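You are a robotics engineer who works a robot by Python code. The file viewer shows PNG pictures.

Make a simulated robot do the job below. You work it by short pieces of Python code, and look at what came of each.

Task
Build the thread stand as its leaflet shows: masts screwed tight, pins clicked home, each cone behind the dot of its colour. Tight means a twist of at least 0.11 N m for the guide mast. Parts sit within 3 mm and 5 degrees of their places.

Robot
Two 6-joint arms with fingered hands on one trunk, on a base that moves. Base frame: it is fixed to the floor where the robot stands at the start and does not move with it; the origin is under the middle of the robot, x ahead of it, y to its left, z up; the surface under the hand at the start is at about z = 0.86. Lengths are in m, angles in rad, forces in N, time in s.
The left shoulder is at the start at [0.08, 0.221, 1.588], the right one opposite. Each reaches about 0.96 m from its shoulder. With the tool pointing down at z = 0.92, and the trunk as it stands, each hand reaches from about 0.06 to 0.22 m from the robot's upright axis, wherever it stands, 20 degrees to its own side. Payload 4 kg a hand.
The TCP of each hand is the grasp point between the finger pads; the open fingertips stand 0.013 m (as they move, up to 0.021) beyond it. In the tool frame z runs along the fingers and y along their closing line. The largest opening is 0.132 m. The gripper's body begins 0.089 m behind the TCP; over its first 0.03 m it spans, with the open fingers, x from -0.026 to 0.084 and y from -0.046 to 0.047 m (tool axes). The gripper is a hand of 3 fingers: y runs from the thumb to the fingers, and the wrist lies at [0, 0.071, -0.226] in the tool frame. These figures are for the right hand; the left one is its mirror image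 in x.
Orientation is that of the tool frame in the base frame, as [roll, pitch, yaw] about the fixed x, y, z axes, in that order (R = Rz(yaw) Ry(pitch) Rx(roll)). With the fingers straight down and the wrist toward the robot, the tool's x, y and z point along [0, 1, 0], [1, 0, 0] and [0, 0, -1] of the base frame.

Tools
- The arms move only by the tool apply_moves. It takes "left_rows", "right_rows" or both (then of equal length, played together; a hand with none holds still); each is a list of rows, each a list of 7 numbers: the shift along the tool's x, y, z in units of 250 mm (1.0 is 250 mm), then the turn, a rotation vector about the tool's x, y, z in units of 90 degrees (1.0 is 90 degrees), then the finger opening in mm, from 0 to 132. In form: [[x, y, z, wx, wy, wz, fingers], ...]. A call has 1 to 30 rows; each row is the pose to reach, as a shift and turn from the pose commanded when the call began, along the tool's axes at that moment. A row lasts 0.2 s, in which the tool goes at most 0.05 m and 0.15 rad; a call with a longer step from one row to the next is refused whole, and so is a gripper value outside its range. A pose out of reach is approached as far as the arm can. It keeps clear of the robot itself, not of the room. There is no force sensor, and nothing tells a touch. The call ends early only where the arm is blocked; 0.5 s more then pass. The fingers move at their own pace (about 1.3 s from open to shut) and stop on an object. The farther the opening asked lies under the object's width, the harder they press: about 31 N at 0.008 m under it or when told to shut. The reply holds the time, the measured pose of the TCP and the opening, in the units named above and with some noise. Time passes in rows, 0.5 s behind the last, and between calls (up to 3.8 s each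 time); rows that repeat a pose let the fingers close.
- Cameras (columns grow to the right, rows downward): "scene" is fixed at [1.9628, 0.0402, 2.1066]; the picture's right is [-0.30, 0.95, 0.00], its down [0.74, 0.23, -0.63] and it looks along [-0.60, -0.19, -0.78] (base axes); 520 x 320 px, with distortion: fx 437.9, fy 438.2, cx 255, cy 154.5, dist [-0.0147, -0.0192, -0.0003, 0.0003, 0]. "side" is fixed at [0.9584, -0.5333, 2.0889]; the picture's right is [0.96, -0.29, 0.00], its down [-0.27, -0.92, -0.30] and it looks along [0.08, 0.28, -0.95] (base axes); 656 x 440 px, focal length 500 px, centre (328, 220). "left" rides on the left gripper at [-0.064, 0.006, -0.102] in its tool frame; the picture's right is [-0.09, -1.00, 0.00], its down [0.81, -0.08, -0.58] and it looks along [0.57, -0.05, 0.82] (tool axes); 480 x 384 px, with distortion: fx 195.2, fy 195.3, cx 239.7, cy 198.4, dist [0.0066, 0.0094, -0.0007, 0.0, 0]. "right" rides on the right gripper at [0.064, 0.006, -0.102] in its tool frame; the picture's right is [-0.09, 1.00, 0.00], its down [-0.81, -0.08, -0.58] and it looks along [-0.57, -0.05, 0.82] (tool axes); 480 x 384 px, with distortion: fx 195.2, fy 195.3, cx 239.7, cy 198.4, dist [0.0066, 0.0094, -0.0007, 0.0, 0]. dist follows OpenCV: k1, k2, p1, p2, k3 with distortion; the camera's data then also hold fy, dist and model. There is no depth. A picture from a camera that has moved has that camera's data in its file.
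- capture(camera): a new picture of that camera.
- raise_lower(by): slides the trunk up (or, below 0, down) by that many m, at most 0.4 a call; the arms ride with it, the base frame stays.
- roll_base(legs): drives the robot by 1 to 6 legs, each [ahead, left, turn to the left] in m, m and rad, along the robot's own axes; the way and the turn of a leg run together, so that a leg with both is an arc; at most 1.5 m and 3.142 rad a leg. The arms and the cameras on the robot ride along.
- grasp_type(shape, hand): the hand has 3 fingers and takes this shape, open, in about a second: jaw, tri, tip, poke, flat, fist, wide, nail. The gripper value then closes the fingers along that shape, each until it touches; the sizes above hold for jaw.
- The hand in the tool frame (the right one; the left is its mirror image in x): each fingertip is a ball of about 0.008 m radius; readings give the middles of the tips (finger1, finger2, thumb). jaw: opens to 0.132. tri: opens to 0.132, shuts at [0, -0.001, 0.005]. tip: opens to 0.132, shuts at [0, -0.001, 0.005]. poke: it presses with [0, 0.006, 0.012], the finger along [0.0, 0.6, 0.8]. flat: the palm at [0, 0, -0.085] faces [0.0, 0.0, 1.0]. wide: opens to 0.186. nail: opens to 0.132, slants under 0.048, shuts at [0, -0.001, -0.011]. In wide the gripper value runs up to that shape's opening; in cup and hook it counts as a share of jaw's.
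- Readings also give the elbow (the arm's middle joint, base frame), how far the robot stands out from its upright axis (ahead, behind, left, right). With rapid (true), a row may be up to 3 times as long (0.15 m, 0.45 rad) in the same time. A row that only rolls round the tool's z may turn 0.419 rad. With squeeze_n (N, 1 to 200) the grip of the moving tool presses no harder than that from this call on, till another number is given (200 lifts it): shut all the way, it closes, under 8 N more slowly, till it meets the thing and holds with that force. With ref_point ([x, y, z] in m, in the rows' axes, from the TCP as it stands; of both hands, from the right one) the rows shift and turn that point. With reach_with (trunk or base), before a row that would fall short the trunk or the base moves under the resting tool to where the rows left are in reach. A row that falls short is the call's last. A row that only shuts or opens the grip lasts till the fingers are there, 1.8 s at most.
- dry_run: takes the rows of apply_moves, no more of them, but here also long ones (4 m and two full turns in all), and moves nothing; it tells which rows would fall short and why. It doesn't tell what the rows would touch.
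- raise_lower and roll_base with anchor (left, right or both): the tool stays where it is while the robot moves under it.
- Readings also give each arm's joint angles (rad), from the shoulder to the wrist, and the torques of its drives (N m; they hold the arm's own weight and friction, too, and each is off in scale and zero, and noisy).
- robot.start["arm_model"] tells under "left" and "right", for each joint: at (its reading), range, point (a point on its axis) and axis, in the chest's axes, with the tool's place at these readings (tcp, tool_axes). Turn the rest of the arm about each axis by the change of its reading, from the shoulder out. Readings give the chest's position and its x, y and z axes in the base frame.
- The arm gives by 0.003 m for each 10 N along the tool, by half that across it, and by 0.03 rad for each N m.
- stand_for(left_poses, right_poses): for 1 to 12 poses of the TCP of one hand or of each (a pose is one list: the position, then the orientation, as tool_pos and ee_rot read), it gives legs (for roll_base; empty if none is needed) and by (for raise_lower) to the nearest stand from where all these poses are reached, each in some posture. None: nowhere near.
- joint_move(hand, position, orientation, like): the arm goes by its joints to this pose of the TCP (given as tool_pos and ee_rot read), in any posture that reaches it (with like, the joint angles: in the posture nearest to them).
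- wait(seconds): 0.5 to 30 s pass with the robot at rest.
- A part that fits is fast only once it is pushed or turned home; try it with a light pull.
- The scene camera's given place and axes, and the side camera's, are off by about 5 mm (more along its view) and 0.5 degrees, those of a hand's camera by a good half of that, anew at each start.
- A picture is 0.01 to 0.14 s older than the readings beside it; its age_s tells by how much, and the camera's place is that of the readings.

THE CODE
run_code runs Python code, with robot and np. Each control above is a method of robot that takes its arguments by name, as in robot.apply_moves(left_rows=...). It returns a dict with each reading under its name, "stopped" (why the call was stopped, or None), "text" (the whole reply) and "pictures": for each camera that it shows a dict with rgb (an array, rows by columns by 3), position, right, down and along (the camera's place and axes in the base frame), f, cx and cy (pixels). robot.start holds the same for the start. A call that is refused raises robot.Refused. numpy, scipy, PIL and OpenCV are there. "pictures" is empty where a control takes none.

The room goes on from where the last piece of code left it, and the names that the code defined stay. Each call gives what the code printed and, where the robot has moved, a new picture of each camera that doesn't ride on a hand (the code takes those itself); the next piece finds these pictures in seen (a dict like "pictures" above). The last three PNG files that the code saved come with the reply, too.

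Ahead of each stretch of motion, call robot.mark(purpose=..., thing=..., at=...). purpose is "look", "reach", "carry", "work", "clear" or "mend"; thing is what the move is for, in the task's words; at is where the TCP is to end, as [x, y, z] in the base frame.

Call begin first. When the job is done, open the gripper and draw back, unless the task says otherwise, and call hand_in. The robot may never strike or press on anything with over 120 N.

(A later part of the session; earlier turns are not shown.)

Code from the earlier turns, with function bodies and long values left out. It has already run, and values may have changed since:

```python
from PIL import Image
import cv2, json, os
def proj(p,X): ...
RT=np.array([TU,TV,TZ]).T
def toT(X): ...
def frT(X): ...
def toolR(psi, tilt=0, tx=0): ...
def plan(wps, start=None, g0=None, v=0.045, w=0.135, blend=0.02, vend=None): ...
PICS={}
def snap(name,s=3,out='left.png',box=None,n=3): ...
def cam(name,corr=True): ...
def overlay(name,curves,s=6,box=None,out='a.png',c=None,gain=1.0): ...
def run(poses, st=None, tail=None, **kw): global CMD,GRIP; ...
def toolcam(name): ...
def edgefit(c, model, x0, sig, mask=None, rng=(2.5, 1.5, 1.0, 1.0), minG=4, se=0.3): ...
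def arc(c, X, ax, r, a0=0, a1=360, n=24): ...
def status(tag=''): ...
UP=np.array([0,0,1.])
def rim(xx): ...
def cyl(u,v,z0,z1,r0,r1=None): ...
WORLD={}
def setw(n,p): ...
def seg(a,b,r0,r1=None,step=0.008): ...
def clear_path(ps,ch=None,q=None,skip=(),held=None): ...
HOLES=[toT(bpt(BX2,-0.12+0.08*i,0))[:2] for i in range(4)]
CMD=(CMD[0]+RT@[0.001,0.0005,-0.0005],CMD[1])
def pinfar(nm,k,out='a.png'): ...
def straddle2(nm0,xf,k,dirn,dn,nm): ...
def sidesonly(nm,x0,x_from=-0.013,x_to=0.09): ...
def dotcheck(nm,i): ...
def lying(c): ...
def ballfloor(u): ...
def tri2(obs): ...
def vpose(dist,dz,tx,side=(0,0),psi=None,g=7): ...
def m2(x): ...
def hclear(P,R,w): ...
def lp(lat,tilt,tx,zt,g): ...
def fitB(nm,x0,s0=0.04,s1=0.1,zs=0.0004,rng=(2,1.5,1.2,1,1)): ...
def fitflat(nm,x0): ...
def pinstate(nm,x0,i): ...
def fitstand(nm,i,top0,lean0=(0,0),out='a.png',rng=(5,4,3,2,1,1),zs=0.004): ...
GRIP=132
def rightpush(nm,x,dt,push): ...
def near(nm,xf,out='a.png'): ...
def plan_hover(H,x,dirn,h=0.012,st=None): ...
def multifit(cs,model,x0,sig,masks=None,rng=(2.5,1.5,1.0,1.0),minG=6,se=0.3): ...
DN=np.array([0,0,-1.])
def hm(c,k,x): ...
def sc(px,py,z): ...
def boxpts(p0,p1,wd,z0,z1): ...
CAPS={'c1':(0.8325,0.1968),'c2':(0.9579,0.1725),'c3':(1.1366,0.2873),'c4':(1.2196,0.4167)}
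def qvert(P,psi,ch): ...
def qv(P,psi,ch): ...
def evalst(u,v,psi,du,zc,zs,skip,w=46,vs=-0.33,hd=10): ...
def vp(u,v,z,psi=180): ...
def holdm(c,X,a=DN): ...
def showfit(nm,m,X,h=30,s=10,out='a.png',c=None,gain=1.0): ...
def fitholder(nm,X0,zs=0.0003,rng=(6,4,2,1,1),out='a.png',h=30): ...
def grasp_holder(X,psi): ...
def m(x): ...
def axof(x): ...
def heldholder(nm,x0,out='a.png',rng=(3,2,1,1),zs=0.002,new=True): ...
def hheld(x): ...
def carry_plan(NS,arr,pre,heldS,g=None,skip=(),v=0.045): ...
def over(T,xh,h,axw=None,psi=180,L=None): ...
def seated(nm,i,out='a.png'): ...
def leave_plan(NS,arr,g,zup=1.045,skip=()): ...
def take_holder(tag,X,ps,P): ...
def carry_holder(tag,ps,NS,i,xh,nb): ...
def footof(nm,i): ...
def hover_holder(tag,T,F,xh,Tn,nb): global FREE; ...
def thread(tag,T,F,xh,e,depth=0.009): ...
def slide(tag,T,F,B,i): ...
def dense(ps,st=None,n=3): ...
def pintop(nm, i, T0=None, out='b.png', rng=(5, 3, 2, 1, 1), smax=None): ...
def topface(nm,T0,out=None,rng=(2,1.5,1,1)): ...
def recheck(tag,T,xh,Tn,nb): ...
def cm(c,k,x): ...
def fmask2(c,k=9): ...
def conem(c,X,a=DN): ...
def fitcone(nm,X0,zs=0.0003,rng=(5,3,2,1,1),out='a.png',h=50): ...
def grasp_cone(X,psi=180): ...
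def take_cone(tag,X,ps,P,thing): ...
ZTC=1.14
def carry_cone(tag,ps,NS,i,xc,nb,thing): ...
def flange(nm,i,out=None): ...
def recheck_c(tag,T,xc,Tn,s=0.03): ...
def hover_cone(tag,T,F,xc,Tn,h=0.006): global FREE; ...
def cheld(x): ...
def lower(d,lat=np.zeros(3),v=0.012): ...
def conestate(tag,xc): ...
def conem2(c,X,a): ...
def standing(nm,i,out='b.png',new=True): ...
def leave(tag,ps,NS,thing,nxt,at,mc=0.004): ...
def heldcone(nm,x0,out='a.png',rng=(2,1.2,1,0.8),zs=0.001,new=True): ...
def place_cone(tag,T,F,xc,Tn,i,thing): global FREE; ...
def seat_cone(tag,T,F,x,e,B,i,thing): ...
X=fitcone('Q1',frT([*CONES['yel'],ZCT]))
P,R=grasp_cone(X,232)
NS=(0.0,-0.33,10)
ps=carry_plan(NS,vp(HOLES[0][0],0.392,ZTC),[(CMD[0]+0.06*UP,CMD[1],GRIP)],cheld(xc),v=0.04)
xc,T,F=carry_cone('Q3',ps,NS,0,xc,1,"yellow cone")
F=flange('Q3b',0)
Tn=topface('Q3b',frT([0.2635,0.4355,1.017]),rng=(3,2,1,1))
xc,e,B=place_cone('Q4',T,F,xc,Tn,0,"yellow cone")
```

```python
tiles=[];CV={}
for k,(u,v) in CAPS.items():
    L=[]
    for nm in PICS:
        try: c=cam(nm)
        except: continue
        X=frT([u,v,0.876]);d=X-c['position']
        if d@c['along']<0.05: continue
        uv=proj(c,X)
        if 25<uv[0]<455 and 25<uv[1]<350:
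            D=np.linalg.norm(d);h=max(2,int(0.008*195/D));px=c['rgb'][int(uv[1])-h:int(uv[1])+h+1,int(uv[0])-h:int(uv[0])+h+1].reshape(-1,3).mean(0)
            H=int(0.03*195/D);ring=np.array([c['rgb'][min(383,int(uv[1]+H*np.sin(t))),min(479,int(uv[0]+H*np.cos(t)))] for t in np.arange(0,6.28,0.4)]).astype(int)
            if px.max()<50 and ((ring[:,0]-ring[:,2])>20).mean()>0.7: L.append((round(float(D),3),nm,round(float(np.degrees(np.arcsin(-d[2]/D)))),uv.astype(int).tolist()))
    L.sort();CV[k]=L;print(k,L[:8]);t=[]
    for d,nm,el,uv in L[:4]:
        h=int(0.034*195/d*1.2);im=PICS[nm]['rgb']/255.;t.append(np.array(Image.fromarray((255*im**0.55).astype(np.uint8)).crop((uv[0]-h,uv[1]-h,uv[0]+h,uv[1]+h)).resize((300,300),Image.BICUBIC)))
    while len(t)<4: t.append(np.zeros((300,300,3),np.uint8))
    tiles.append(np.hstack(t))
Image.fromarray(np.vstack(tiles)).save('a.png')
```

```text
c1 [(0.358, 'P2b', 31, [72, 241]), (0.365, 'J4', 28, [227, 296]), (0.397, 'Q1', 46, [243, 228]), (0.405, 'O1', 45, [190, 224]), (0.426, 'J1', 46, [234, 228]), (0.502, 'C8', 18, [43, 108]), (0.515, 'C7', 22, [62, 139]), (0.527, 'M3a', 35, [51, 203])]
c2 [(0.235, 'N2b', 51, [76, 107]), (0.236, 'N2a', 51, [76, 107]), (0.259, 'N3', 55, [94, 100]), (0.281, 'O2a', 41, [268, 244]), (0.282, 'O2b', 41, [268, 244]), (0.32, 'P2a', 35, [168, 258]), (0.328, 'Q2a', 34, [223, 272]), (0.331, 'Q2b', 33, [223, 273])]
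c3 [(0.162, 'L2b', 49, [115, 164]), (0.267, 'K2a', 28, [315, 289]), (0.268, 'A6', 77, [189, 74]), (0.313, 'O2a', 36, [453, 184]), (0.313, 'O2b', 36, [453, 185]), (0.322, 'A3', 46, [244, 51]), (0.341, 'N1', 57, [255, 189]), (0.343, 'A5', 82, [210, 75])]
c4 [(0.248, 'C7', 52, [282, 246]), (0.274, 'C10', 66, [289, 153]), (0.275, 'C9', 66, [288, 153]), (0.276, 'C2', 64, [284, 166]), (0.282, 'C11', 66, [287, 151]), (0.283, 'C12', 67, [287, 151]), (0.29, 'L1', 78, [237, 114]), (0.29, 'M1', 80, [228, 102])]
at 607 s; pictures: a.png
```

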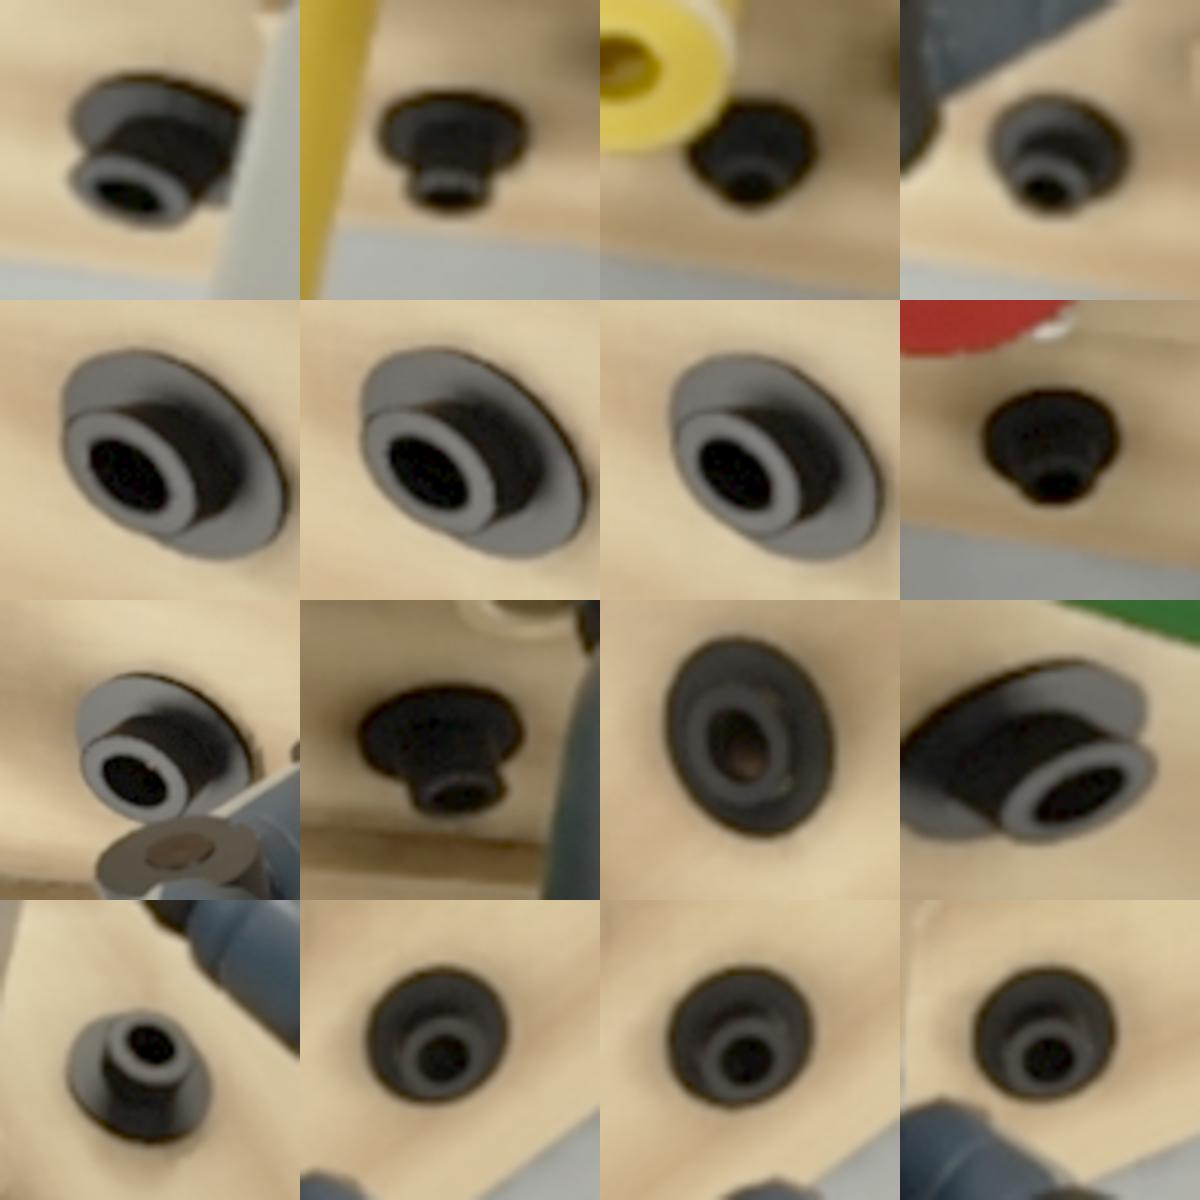

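```python
def gam(c,g=0.55):
    q=dict(c);q['rgb']=(255*(c['rgb']/255.)**g).astype(np.uint8);return q
views=[('N2b','c2'),('N3','c2'),('L2b','c3'),('O2a','c3'),('C7','c4'),('C10','c4'),('A6','c3'),('K2a','c3'),('O1','c1')]
cs=[gam(cam(n)) for n,_ in views]
def km(c,k,x):
    zt,rt,rb,h,rf=x[:5];X=frT([*CAPS[views[k][1]],zt])+np.array([x[5+2*k],x[6+2*k],0])
    return [arc(c,X,DN,rt,0,360,28),arc(c,X,DN,rb,0,360,18),arc(c,X+DN*h,DN,rf,-75,75,24),arc(c,X+DN*(h-0.003),DN,rf,95,125,4),arc(c,X+DN*(h-0.003),DN,rf,-125,-95,4)]
x,sd,info=multifit(cs,km,[0.886,0.011,0.0065,0.018,0.018]+[0]*18,[.002,.002,.001,.004,.002]+[.003]*18,None,rng=(3,2,1.5,1,1));print(x[:5],sd[:5],x[5:].reshape(-1,2)@RT[:2,:2]*1000,info)
t=[]
for k,c in enumerate(cs):
    uv=proj(c,frT([*CAPS[views[k][1]],0.877])).astype(int);hh=40 if k==2 else 25;t.append(overlay(views[k][0],[a for a,_ in km(c,k,x)],200//hh,(uv[0]-hh,uv[1]-hh,uv[0]+hh,uv[1]+hh),None,c=c))
Image.fromarray(np.vstack([np.hstack(t[i:i+3]) for i in (0,3,6)])).save('a.png')
```

```text
[0.8858 0.0106 0.0061 0.0152 0.0184] [0.0005 0.     0.     0.0001 0.0001] [[ 1.5952 -1.4926]
 [ 1.8855 -2.0698]
 [ 0.8111 -2.1072]
 [-4.1988 -1.9338]
 [ 1.034  -4.8969]
 [ 0.7526 -4.8458]
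 [-0.3765 -2.1626]
 [-2.521   0.0745]
 [-0.7815 -0.7352]] [(76, 0.3), (74, 0.36), (72, 0.31), (78, 0.25), (75, 0.31), (73, 0.33), (75, 0.33), (68, 0.44), (71, 0.46)]
at 607 s; pictures: a.png
```

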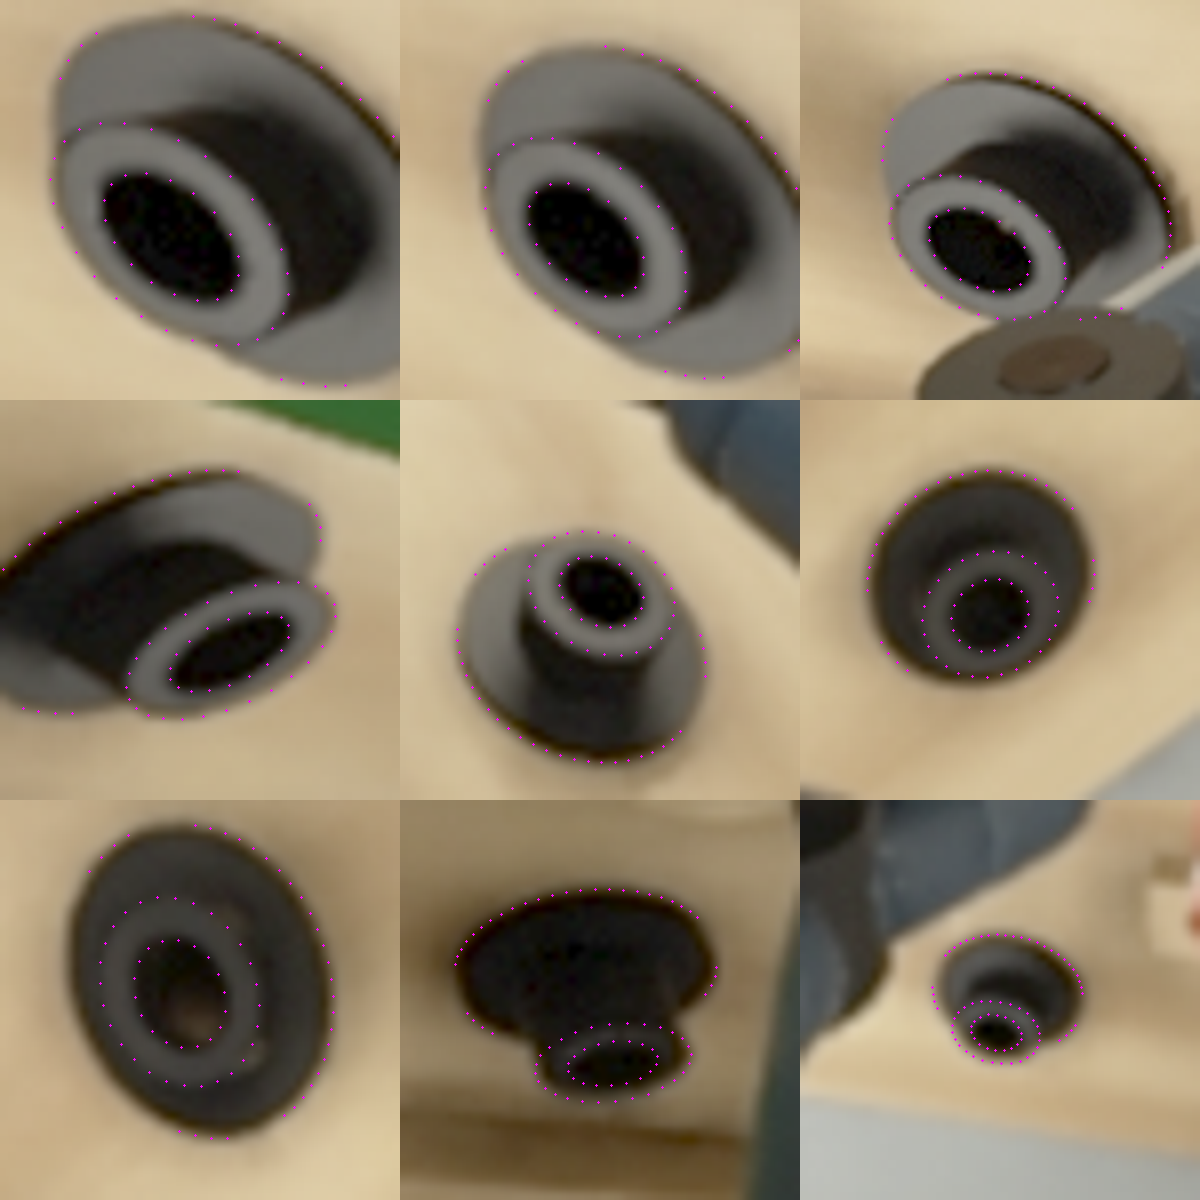

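```python
CAPS={'c1':(0.832,0.1965),'c2':(0.958,0.172),'c3':(1.1355,0.2865),'c4':(1.220,0.4125)};ZK=0.8822;HK=0.015
for k,(u,v) in CAPS.items(): setw(k,np.vstack([cyl(u,v,0.867,0.870,0.018),cyl(u,v,0.870,0.882,0.0105)]))
def gmask(nm):
    c=toolcam(nm);tp=np.array(PICS[nm]['st']['left_fingertips']);M=np.zeros((384,480),np.uint8)
    for t in tp:
        sg=np.sign(t[1]);hs=np.vstack([seg(t,t+np.array([0,sg*0.016,-0.017]),0.0083,0.0098,.002),seg(t+np.array([0,sg*0.016,-0.017]),np.array([t[0],sg*(0.036+0.2*(2*abs(t[1])-0.016)),-0.038]),0.0098,0.0125,.003)])
        for s in hs:
            uv=proj(c,s[:3]);d=(s[:3]-c['position'])@c['along'];cv2.circle(M,(int(round(uv[0])),int(round(uv[1]))),int(195*s[3]/d+2),1,-1)
    return lambda uv: M[np.clip(uv[:,1].round().astype(int),0,383),np.clip(uv[:,0].round().astype(int),0,479)]==0
def capm(c,X,a=DN):
    X=np.array(X);return [arc(c,X,a,0.0105,0,360,32),arc(c,X,a,0.0063,0,360,24),arc(c,X+a*HK,a,0.0182,-70,70,28),arc(c,X+a*0.0125,a,0.0182,85,125,8),arc(c,X+a*0.0125,a,0.0182,-125,-85,8)]
def fitcap(nm,X0,zs=0.0003,rng=(5,3,2,1,1),out='a.png',h=25):
    c=gam(cam(nm));x,sd,info=edgefit(c,lambda x:capm(c,x),X0,[.006,.006,zs],gmask(nm),rng=rng)
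    print('cap',toT(x),'tool',(x-c['t'])@c['R'],sd,info)
    if out: showfit(nm,capm(c,x),x+0.007*DN,h,600//(2*h),out,c=c)
    return x
for k,(u,v) in CAPS.items():
    print(k,[evalst(u,v,psi,du,1.57,((0.8835,0),(0.94,0)),(k,),w=36) for psi,du in ((180,0.16),(180,0.22),(195,0.2))])
NS=(0.66,-0.33,10)
ps=leave_plan(NS,vp(CAPS['c1'][0]+0.005,0.41,1.06),36)
print(clear_path(dense(ps))[0])
```

```text
c1 [('q4min 1.62 q6min -1.49 q1 1.24 q7 1.71', (0.0159, 'bar')), ('q4min 1.58 q6min -1.37 q1 1.05 q7 1.86', (0.0159, 'bar')), ('q4min 1.64 q6min -1.23 q1 1.08 q7 2.04', (0.0077, 'bar'))]
c2 [('q4min 1.67 q6min -1.47 q1 1.22 q7 1.71', (0.0267, 'bar')), ('q4min 1.64 q6min -1.35 q1 1.02 q7 1.88', (0.0267, 'bar')), ('q4min 1.69 q6min -1.20 q1 1.06 q7 2.06', (0.0281, 'bar'))]
c3 [('q4min 1.37 q6min -1.51 q1 1.27 q7 1.68', (0.0282, 'bar')), ('q4min 1.33 q6min -1.41 q1 1.13 q7 1.79', (0.0282, 'bar')), ('q4min 1.41 q6min -1.28 q1 1.16 q7 1.98', (0.0198, 'bar'))]
c4 [('q4min 0.80 q6min -1.43 q1 1.30 q7 1.58', (0.0327, 'sockB')), ('q4min 0.73 q6min -1.35 q1 1.19 q7 1.65', (0.0327, 'sockB')), ('q4min 0.88 q6min -1.23 q1 1.22 q7 1.87', (0.0252, 'sockB'))]
{'n': 4, 'err': 0.0, 'margin': 0.32, 'q4': 1.16, 'clear': (0.0058, 'k1'), 'at': 0} (0.0308, 'q1', np.float64(0.08)) hov [0.1666 0.4132 1.06  ]
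{'n': 12, 'err': 0.0, 'margin': 0.32, 'q4': 1.11, 'clear': (0.0049, 'k1'), 'at': 0}
at 607 s; pictures: none, as the robot has not moved
```

```python
def grasp_cap(X,psi=180):
    R=toolR(psi);return X+0.0015*UP-R@np.array([0,0.002,0]),R
leave('R',ps,NS,"yellow cone","cap",frT([*CAPS['c1'],0.8835]),mc=0.003)
X=fitcap('R1',frT([*CAPS['c1'],ZK]))
P,R=grasp_cap(X)
ps=plan([(P+0.07*UP,R,36),(P+0.022*UP,R,36)],start=CMD,blend=0.02);print(clear_path(dense(ps),skip=('c1',)))
Image.fromarray(PICS['R0']['rgb']).resize((1200,960),Image.BICUBIC).save('c.png')
```

```text
t 613.3 TCP(T) [0.8319 0.4038 1.0609] psi 180.0 z(T) [-0.0026  0.001  -1.    ] grip 0.0361 stand [ 0.653 -0.332  9.831] chest z 1.5706
  q [1.276, 0.365, 0.0, 1.475, 0.698, -1.696, 1.836] tau [1.63, 17.1, -0.5, 6.49, 0.11, 0.54, -0.1]
cap [0.8319 0.1916 0.8821] tool [ 0.212  -0.0005  0.1778] [0.0002 0.0003 0.0003] (81, 100, 0.39)
({'n': 24, 'err': 0.0, 'margin': 0.32, 'q4': 1.48, 'clear': (0.0268, 'bar'), 'at': 23}, array([ 1.1674, -0.1957,  0.    ,  1.6896,  0.6908, -1.3616,  1.7017]))
at 613 s; pictures: scene, side, a.png, c.png
```

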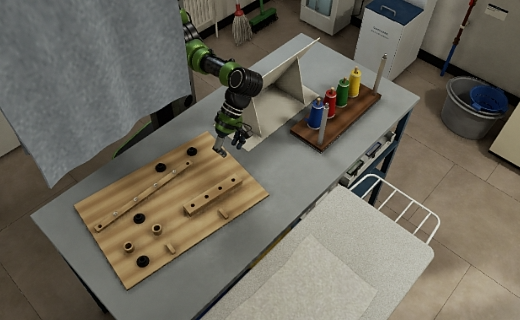

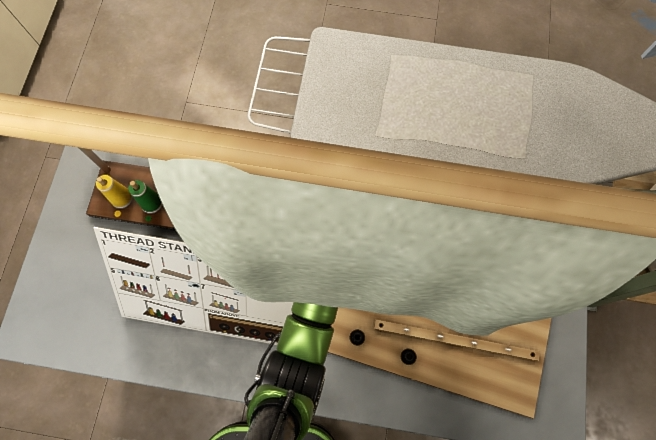

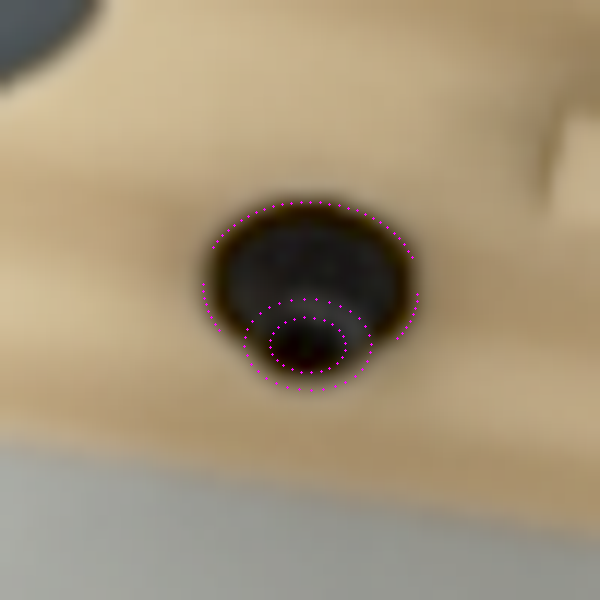

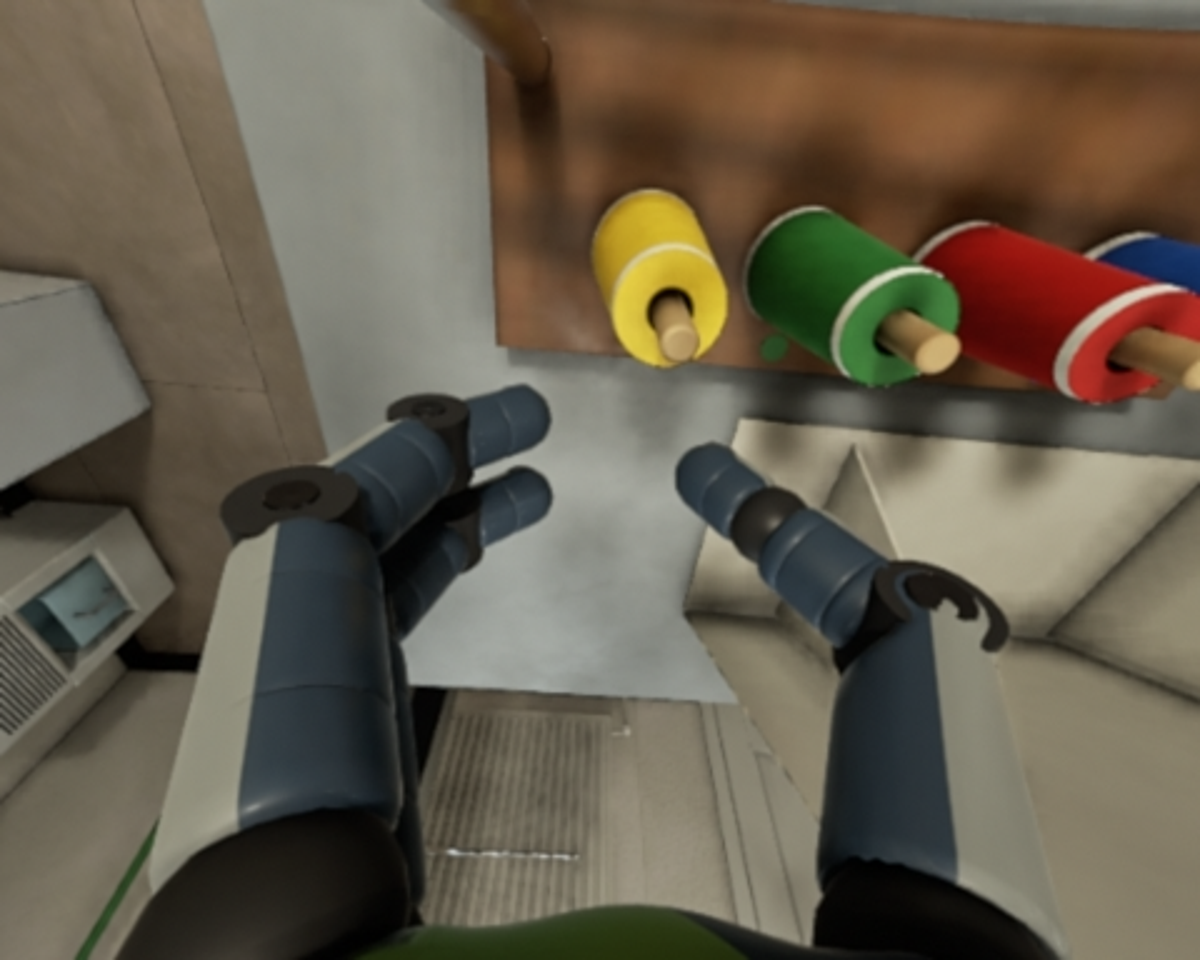

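```python
robot.mark(purpose="reach",thing="cap",at=list(map(float,P)))
run(ps,CMD);status();snap('R2',out=None)
X2=fitcap('R2',X,zs=0.003,h=40,rng=(7,5,3,2,1,1))
c=gam(cam('R2'))
def m(x):
    X=np.array([x[0],x[1],X2[2]]);return [arc(c,X,DN,x[2],0,360,32),arc(c,X,DN,x[3],0,360,24),arc(c,X+DN*x[4],DN,x[5],-70,70,28),arc(c,X+DN*x[6],DN,x[5],85,130,10),arc(c,X+DN*x[6],DN,x[5],-130,-85,10)]
x,sd,info=edgefit(c,m,[X2[0],X2[1],0.0105,0.0063,0.015,0.0182,0.0125],[.002,.002,.001,.001,.002,.001,.002],gmask('R2'),rng=(2,1.5,1,1));print(x[2:],sd[2:],info)
print('triangulated',tri2([('R1',*proj(cam('R1'),X)),('R2',*proj(cam('R2'),X2))]))
```

```text
psi 179.9 TCP [0.8342 0.1929 0.9065] lag mm [0.3 1.4 0.9] rot lag [ 0.003   0.0046 -0.0026] tau [6.58, 0.27, 0.41, -0.1] w 0.0361 tips [[-12.0, 26.3, 3.7], [11.9, 26.4, 5.0], [0.2, -26.8, 3.9]]
cap [0.8312 0.1953 0.8867] tool [-0.0031  0.0023  0.0192] [0.0001 0.0001 0.0003] (87, 100, 0.36)
[0.0108 0.0063 0.016  0.0181 0.0128] [0.0001 0.0001 0.0004 0.0001 0.0004] (92, 104, 0.35)
triangulated (array([0.8315, 0.1943, 0.8848]), [array([-0.14, -0.02]), array([0.39, 0.06])])
at 615 s; pictures: scene, side, a.png
```

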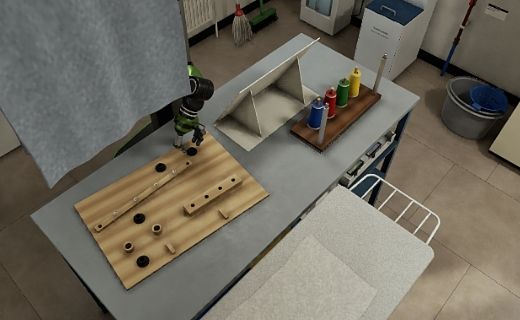

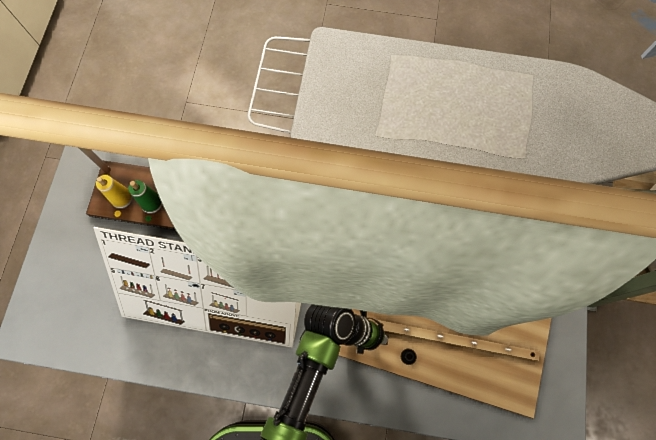

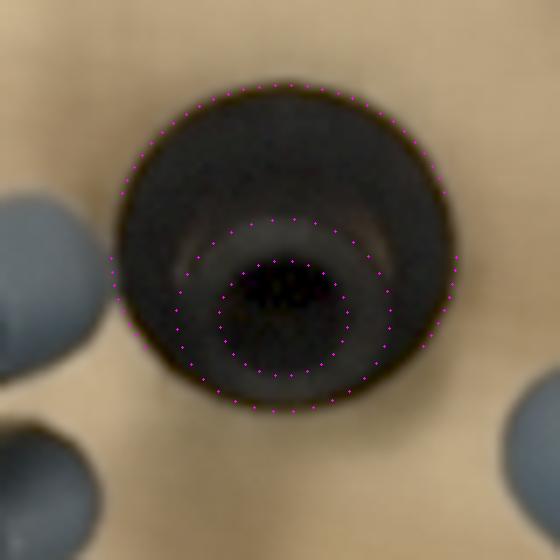

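```python
ZTRAY=0.867
def km(c,k,x):
    H,rt,rb,t,rf=x[:5];X=frT([*CAPS[views[k][1]],ZTRAY])+np.array([x[5+2*k],x[6+2*k],0]);o=[arc(c,X+H*UP,DN,rt,0,360,28),arc(c,X+H*UP,DN,rb,0,360,18),arc(c,X,DN,rf,-70,70,24),arc(c,X+t*UP,DN,rf,90,125,6),arc(c,X+t*UP,DN,rf,-125,-90,6)]
    if views[k][0] in('R2','A6'): o.append(arc(c,X+t*UP,DN,rf,125,235,16))
    return o
views=[('R2','c1'),('N2b','c2'),('L2b','c3'),('C7','c4'),('A6','c3'),('O2a','c3')]
for g in (1.0,0.55):
    cs=[gam(cam(n),g) for n,_ in views]
    x,sd,info=multifit(cs,km,[0.0165,0.0108,0.0064,0.003,0.0185]+[0]*12,[.002,.002,.001,.002,.002]+[.004]*12,[gmask(n) for n,_ in views],rng=(4,3,2,1.5,1,1),minG=3);print(g,x[:5],sd[:5],(x[5:].reshape(-1,2)@RT[:2,:2]*1000).round(1).tolist(),info)
t=[]
for k,c in enumerate(cs):
    uv=proj(c,frT([*CAPS[views[k][1]],0.877])).astype(int);hh=40 if k in(0,1,2) else 25;t.append(overlay(views[k][0],[a for a,_ in km(c,k,x)],200//hh,(uv[0]-hh,uv[1]-hh,uv[0]+hh,uv[1]+hh),None,c=c))
Image.fromarray(np.vstack([np.hstack(t[i:i+3]) for i in (0,3)])).save('a.png')
```

```text
1.0 [0.0161 0.0108 0.0067 0.0039 0.0188] [0.0001 0.     0.     0.0002 0.    ] [[-0.6, -2.8], [-0.7, -1.8], [0.0, -3.0], [-0.6, 1.2], [1.3, -1.7], [0.7, -2.7]] [(83, 0.32), (80, 0.26), (72, 0.3), (79, 0.24), (96, 0.25), (82, 0.19)]
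0.55 [0.0158 0.0108 0.0063 0.0037 0.0185] [0.0001 0.     0.     0.0002 0.0001] [[-0.6, -3.0], [-0.9, -1.8], [-0.2, -3.0], [-0.7, 1.3], [1.3, -1.7], [1.0, -2.8]] [(87, 0.38), (79, 0.31), (75, 0.34), (79, 0.33), (95, 0.3), (82, 0.27)]
at 615 s; pictures: a.png
```

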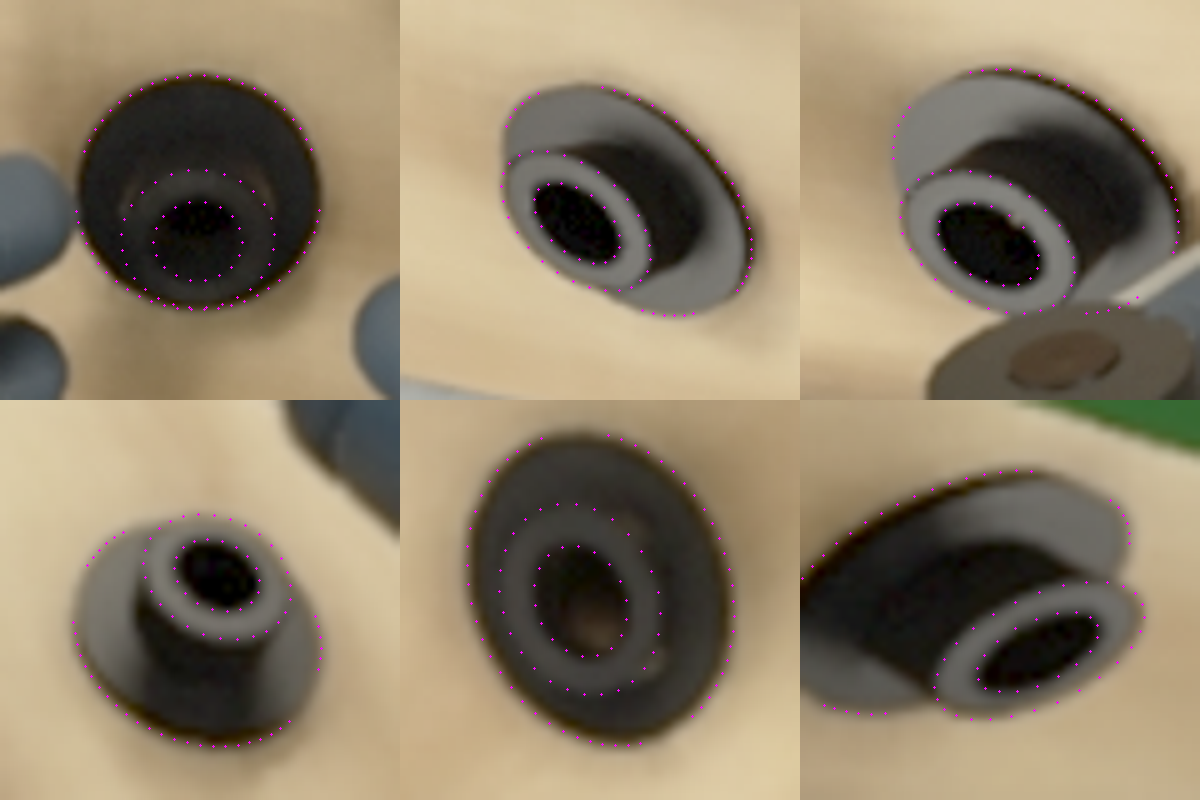

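```python
HK=0.0159;ZK=0.883
CAPS={'c1':(0.8314,0.1936),'c2':(0.957,0.170),'c3':(1.1355,0.284),'c4':(1.2193,0.4138)}
def capm(c,X,a=DN):
    X=np.array(X);return [arc(c,X,a,0.0108,0,360,32),arc(c,X,a,0.0063,0,360,24),arc(c,X+a*HK,a,0.0185,-70,70,28),arc(c,X+a*0.0121,a,0.0185,88,125,8),arc(c,X+a*0.0121,a,0.0185,-125,-88,8)]
def grasp_cap(X,psi=180):
    R=toolR(psi);return X+0.0012*UP-R@np.array([0,0.0021,0]),R
X2=fitcap('R2',frT([*CAPS['c1'],ZK]),zs=0.0007,h=40,rng=(3,2,1,1),out=None)
c=cam('R2');d=X2+0.0012*UP-c['R']@np.array([0,0.0021,0])-c['t'];print(d@RT)
run([(CMD[0]+d*np.array([1,1,0.55]),CMD[1],33),(CMD[0]+d,CMD[1],30)],CMD);status();snap('R3',out=None)
X3=fitcap('R3',X2,zs=0.0007,h=50,rng=(4,3,2,1,1))
```

```text
cap [0.8313 0.1938 0.8837] tool [-0.0016  0.0022  0.0221] [0.0001 0.0001 0.0003] (85, 100, 0.34)
[-0.0002  0.0016 -0.0209]
 psi 179.9 TCP [0.8348 0.1945 0.8836] lag mm [ 1.1  1.3 -1. ] rot lag [ 0.001   0.0026 -0.0026] tau [6.66, 0.16, 0.41, 0.01] w 0.029 tips [[-12.5, 23.9, 5.7], [12.3, 23.2, 6.2], [-0.1, -24.5, 4.0]]
cap [0.8318 0.1939 0.8836] tool [-0.0002  0.0025 -0.0002] [0.0001 0.0001 0.0002] (80, 100, 0.42)
at 617 s; pictures: scene, side, a.png
```

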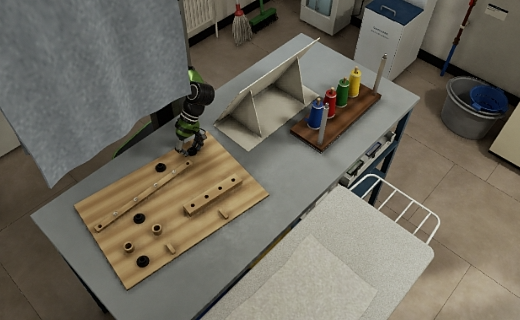

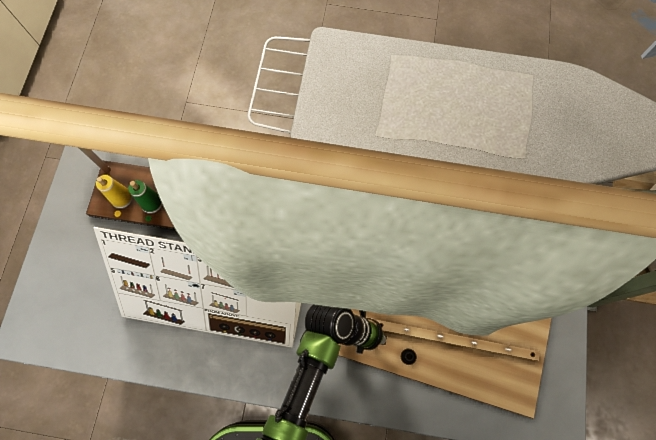

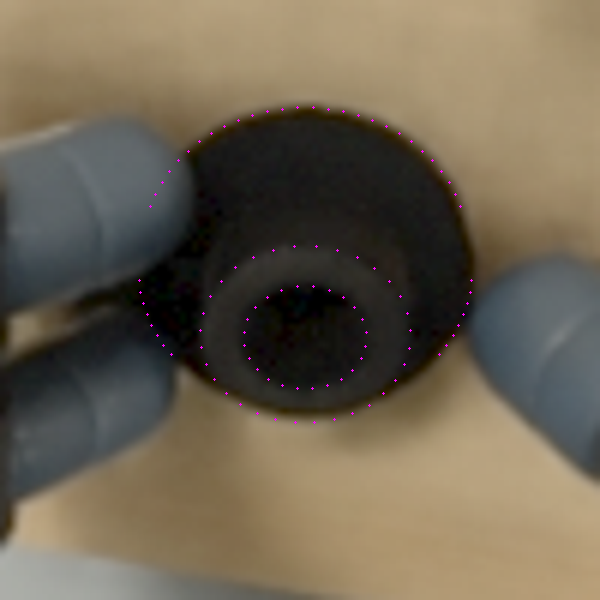

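```python
def heldcap(nm,x0,out='a.png',rng=(3,2,1,1),zs=0.001,new=True):
    if new: snap(nm,out=None)
    c=gam(toolcam(nm));m=lambda x:capm(c,np.array(x[:3]),axof(x))
    x,sd,info=edgefit(c,m,x0,[.003,.003,zs,.06,.06],gmask(nm),rng=rng,minG=3)
    print(nm,'top(tool)',x[:3],'tilt',x[3:],'bottom',x[:3]+axof(x)*HK,'sd',sd[3:],info)
    if out: showfit(nm,m(x),x[:3]+[0,0,0.007],50,6,out,c=c)
    return x
run([(CMD[0]+0.0012*UP,CMD[1],GRIP)],CMD,tail=11,squeeze_n=6);status()
xk=heldcap('R4',[-0.0002,0.0025,0.0007,0,0])
```

```text
psi 179.9 TCP [0.8347 0.1949 0.8869] lag mm [0.9 1.7 1.1] rot lag [ 0.001   0.0026 -0.0026] tau [6.05, 0.27, 0.33, -0.1] w 0.0194 tips [[-11.9, 17.2, 5.4], [12.7, 16.3, 4.2], [0.7, -18.2, 4.1]]
R4 top(tool) [ 0.0005 -0.0005  0.001 ] tilt [-0.0276 -0.0232] bottom [ 0.0001 -0.0009  0.0169] sd [0.0079 0.0084] (65, 100, 0.35)
at 619 s; pictures: scene, side, a.png
```

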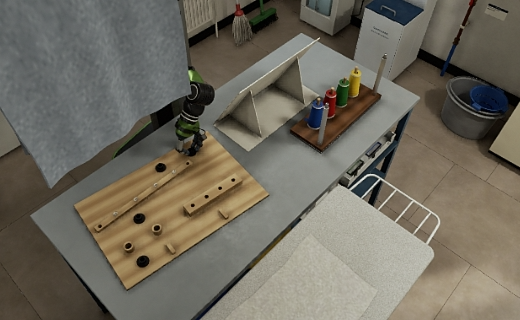

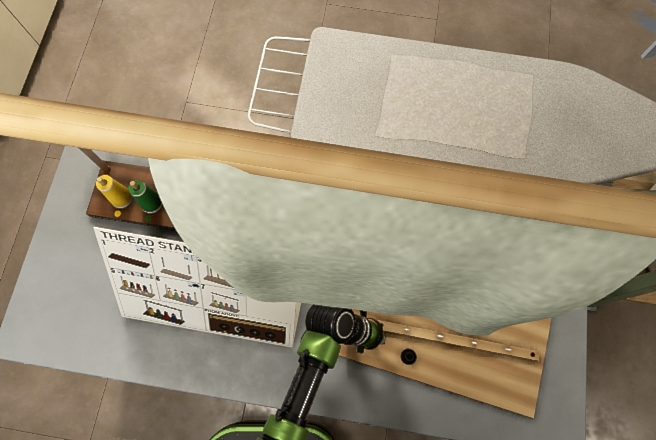

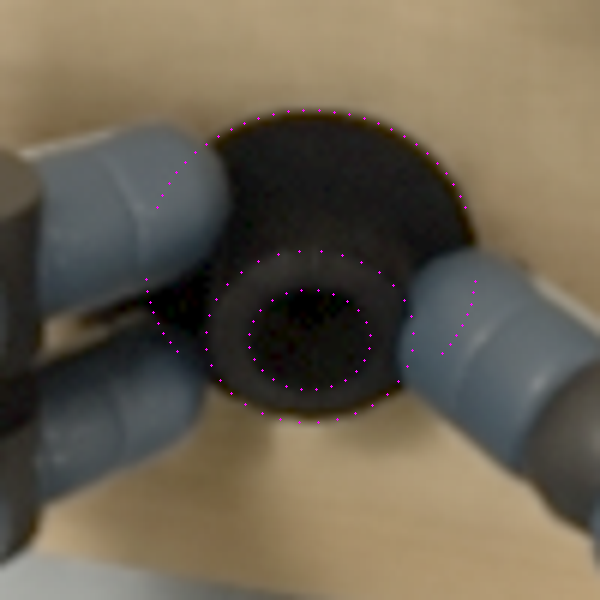

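```python
r=robot.capture(camera='left');print({k:r[k] for k in r if k in('clock','left_grip_width','left_fingertips','left_tool_pos')});print(r['text'][:600])
xk=heldcap('R5',[0.0012,0.0,0.003,0,0],zs=0.002)
c=gam(toolcam('R5'),0.45);overlay('R5',[],12,(200,140,290,220),'b.png',c=c)
```

```text
{}
taken
R5 top(tool) [ 0.0006 -0.0008  0.0013] tilt [-0.0202 -0.0091] bottom [ 0.0003 -0.0009  0.0171] sd [0.0084 0.0102] (60, 100, 0.39)
at 619 s; pictures: a.png, b.png
```

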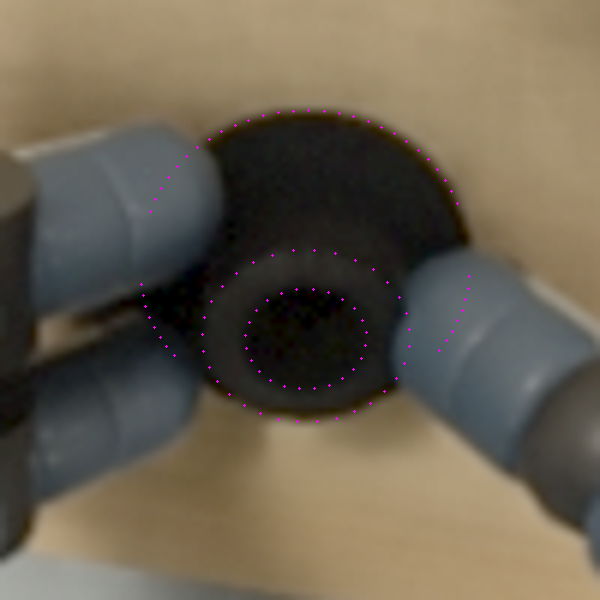

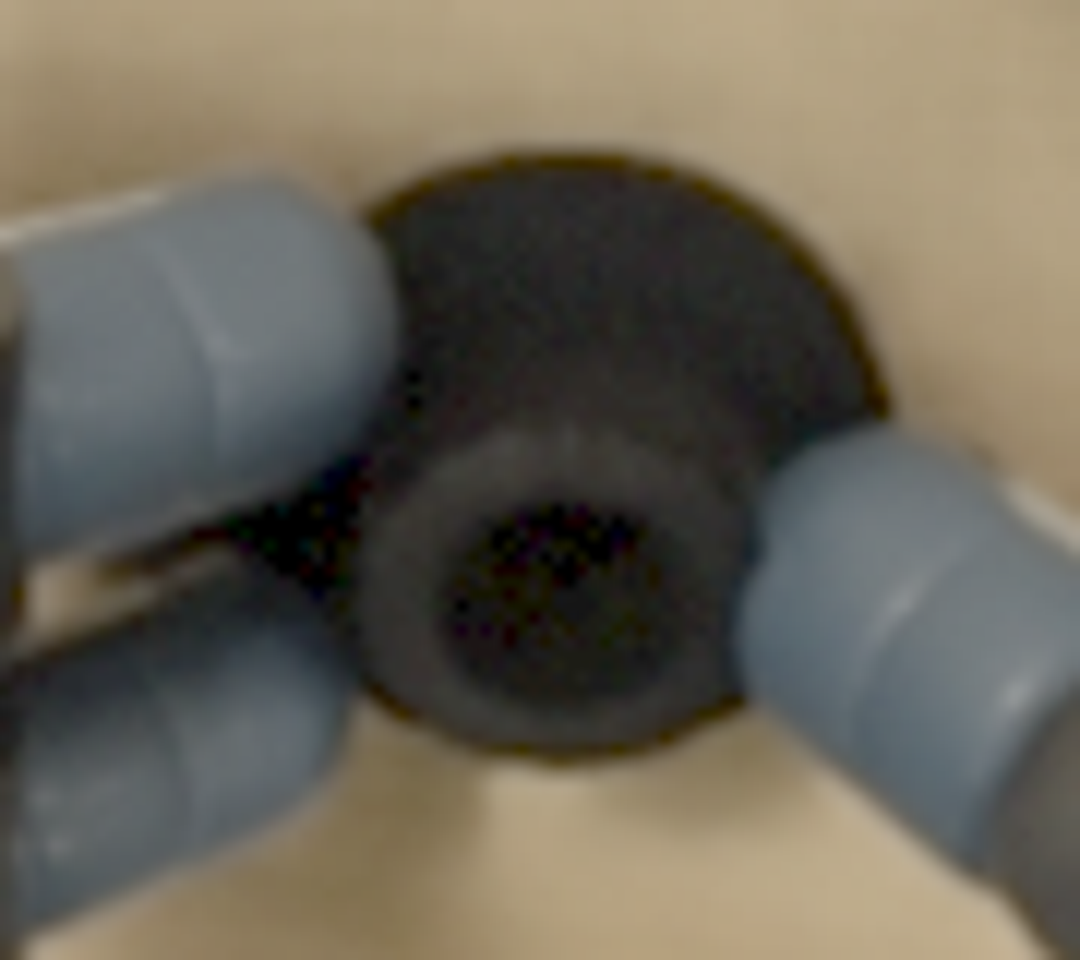

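```python
run([(CMD[0]+0.0015*UP,CMD[1],GRIP)],CMD);status()
xk=heldcap('R6',[0.0006,0.0005,0.002,0,0],zs=0.002)
c=gam(toolcam('R6'),0.45);overlay('R6',[],12,(200,140,290,220),'b.png',c=c);
```

```text
psi 179.9 TCP [0.8343 0.1947 0.8874] lag mm [0.6 1.5 0.1] rot lag [ 0.003   0.0026 -0.0026] tau [6.61, 0.13, 0.26, -0.06] w 0.0194 tips [[-11.9, 17.2, 5.4], [12.7, 16.3, 4.2], [0.7, -18.2, 4.1]]
R6 top(tool) [ 0.0004 -0.0003  0.0008] tilt [-0.0253 -0.0318] bottom [-0.     -0.0008  0.0167] sd [0.0075 0.0085] (67, 100, 0.37)
at 619 s; pictures: scene, side, a.png, b.png
```

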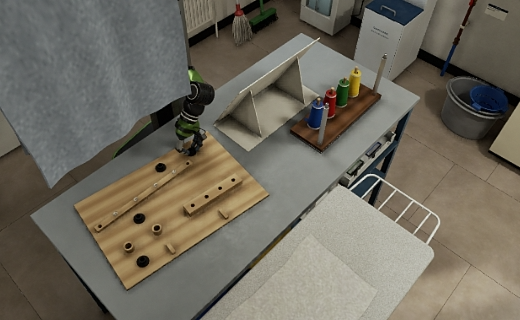

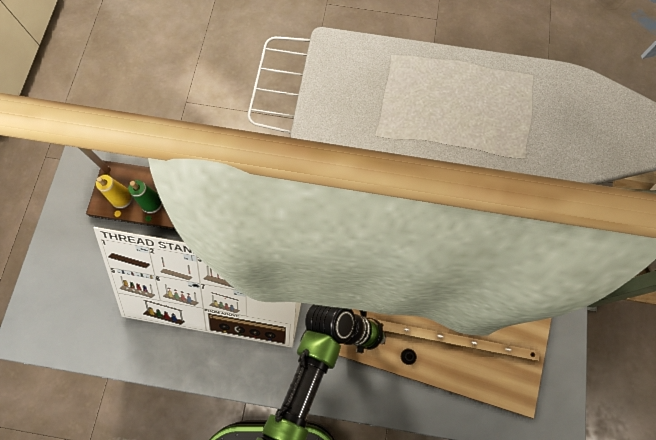

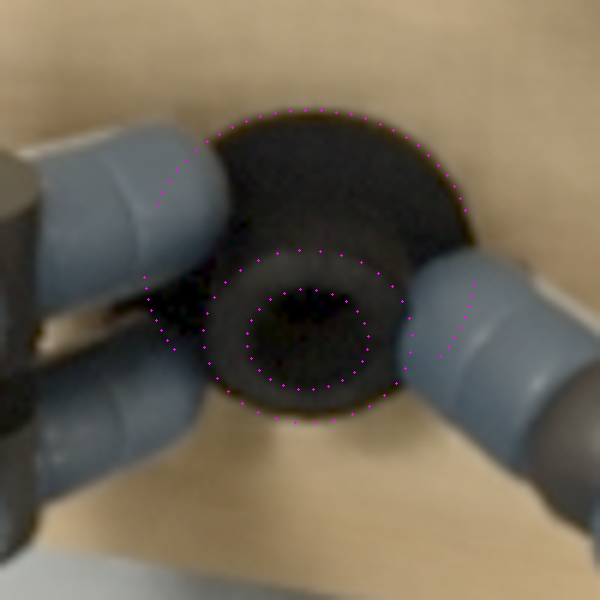

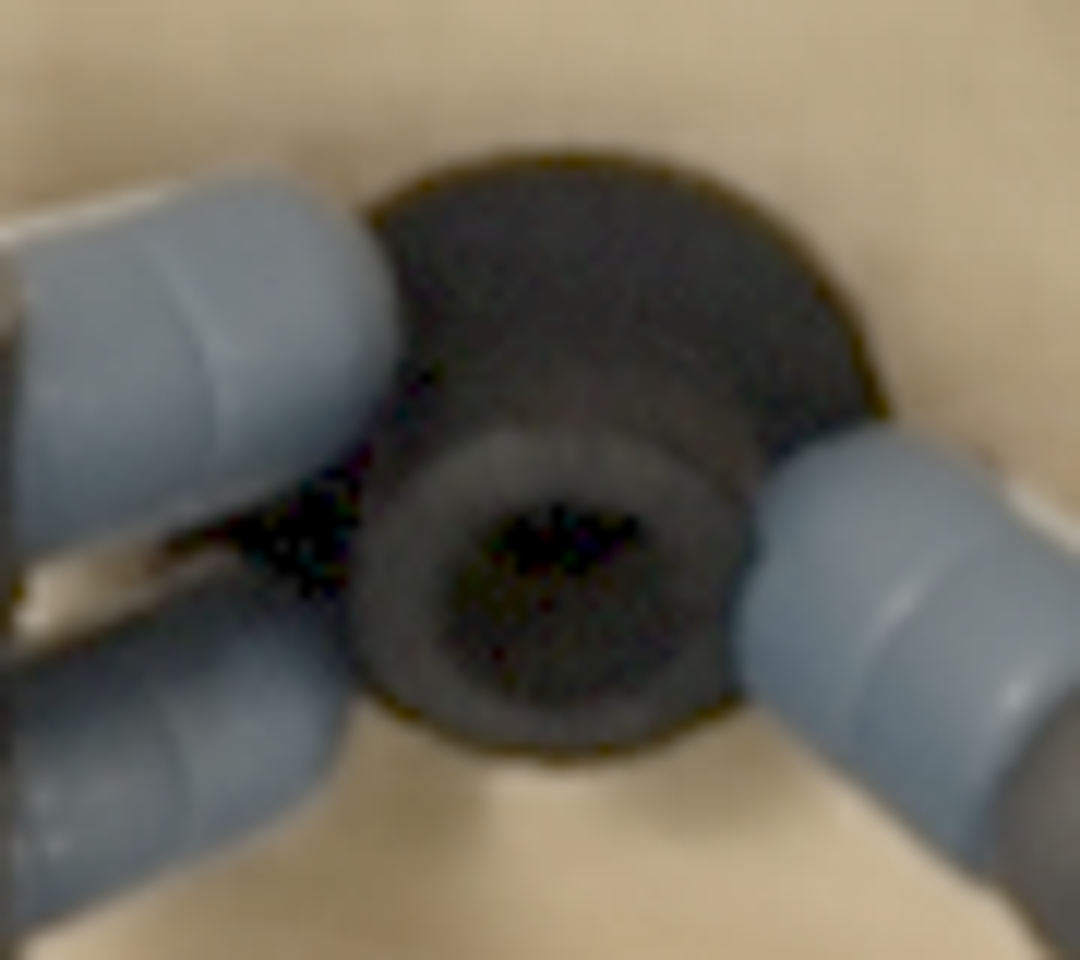

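```python
robot.mark(purpose="carry",thing="cap",at=list(map(float,frT([*HOLES[3][:2],1.007]))))
run([(CMD[0]+0.005*UP,CMD[1],GRIP),(CMD[0]+0.012*UP,CMD[1],GRIP)],CMD);status()
xk=heldcap('R7',xk,zs=0.002)
c=gam(toolcam('R7'),0.45);overlay('R7',[],12,(200,140,290,220),'b.png',c=c);
```

```text
psi 180.0 TCP [0.8352 0.1951 0.899 ] lag mm [ 1.5  1.9 -0.3] rot lag [ 0.001   0.0026 -0.0006] tau [6.86, 0.13, 0.25, -0.03] w 0.0195 tips [[-11.9, 17.2, 5.4], [12.7, 16.3, 4.2], [0.7, -18.2, 4.1]]
R7 top(tool) [ 0.0001 -0.0006  0.0009] tilt [-0.0087 -0.0081] bottom [-0.     -0.0007  0.0168] sd [0.0084 0.0095] (59, 100, 0.43)
at 620 s; pictures: scene, side, a.png, b.png
```

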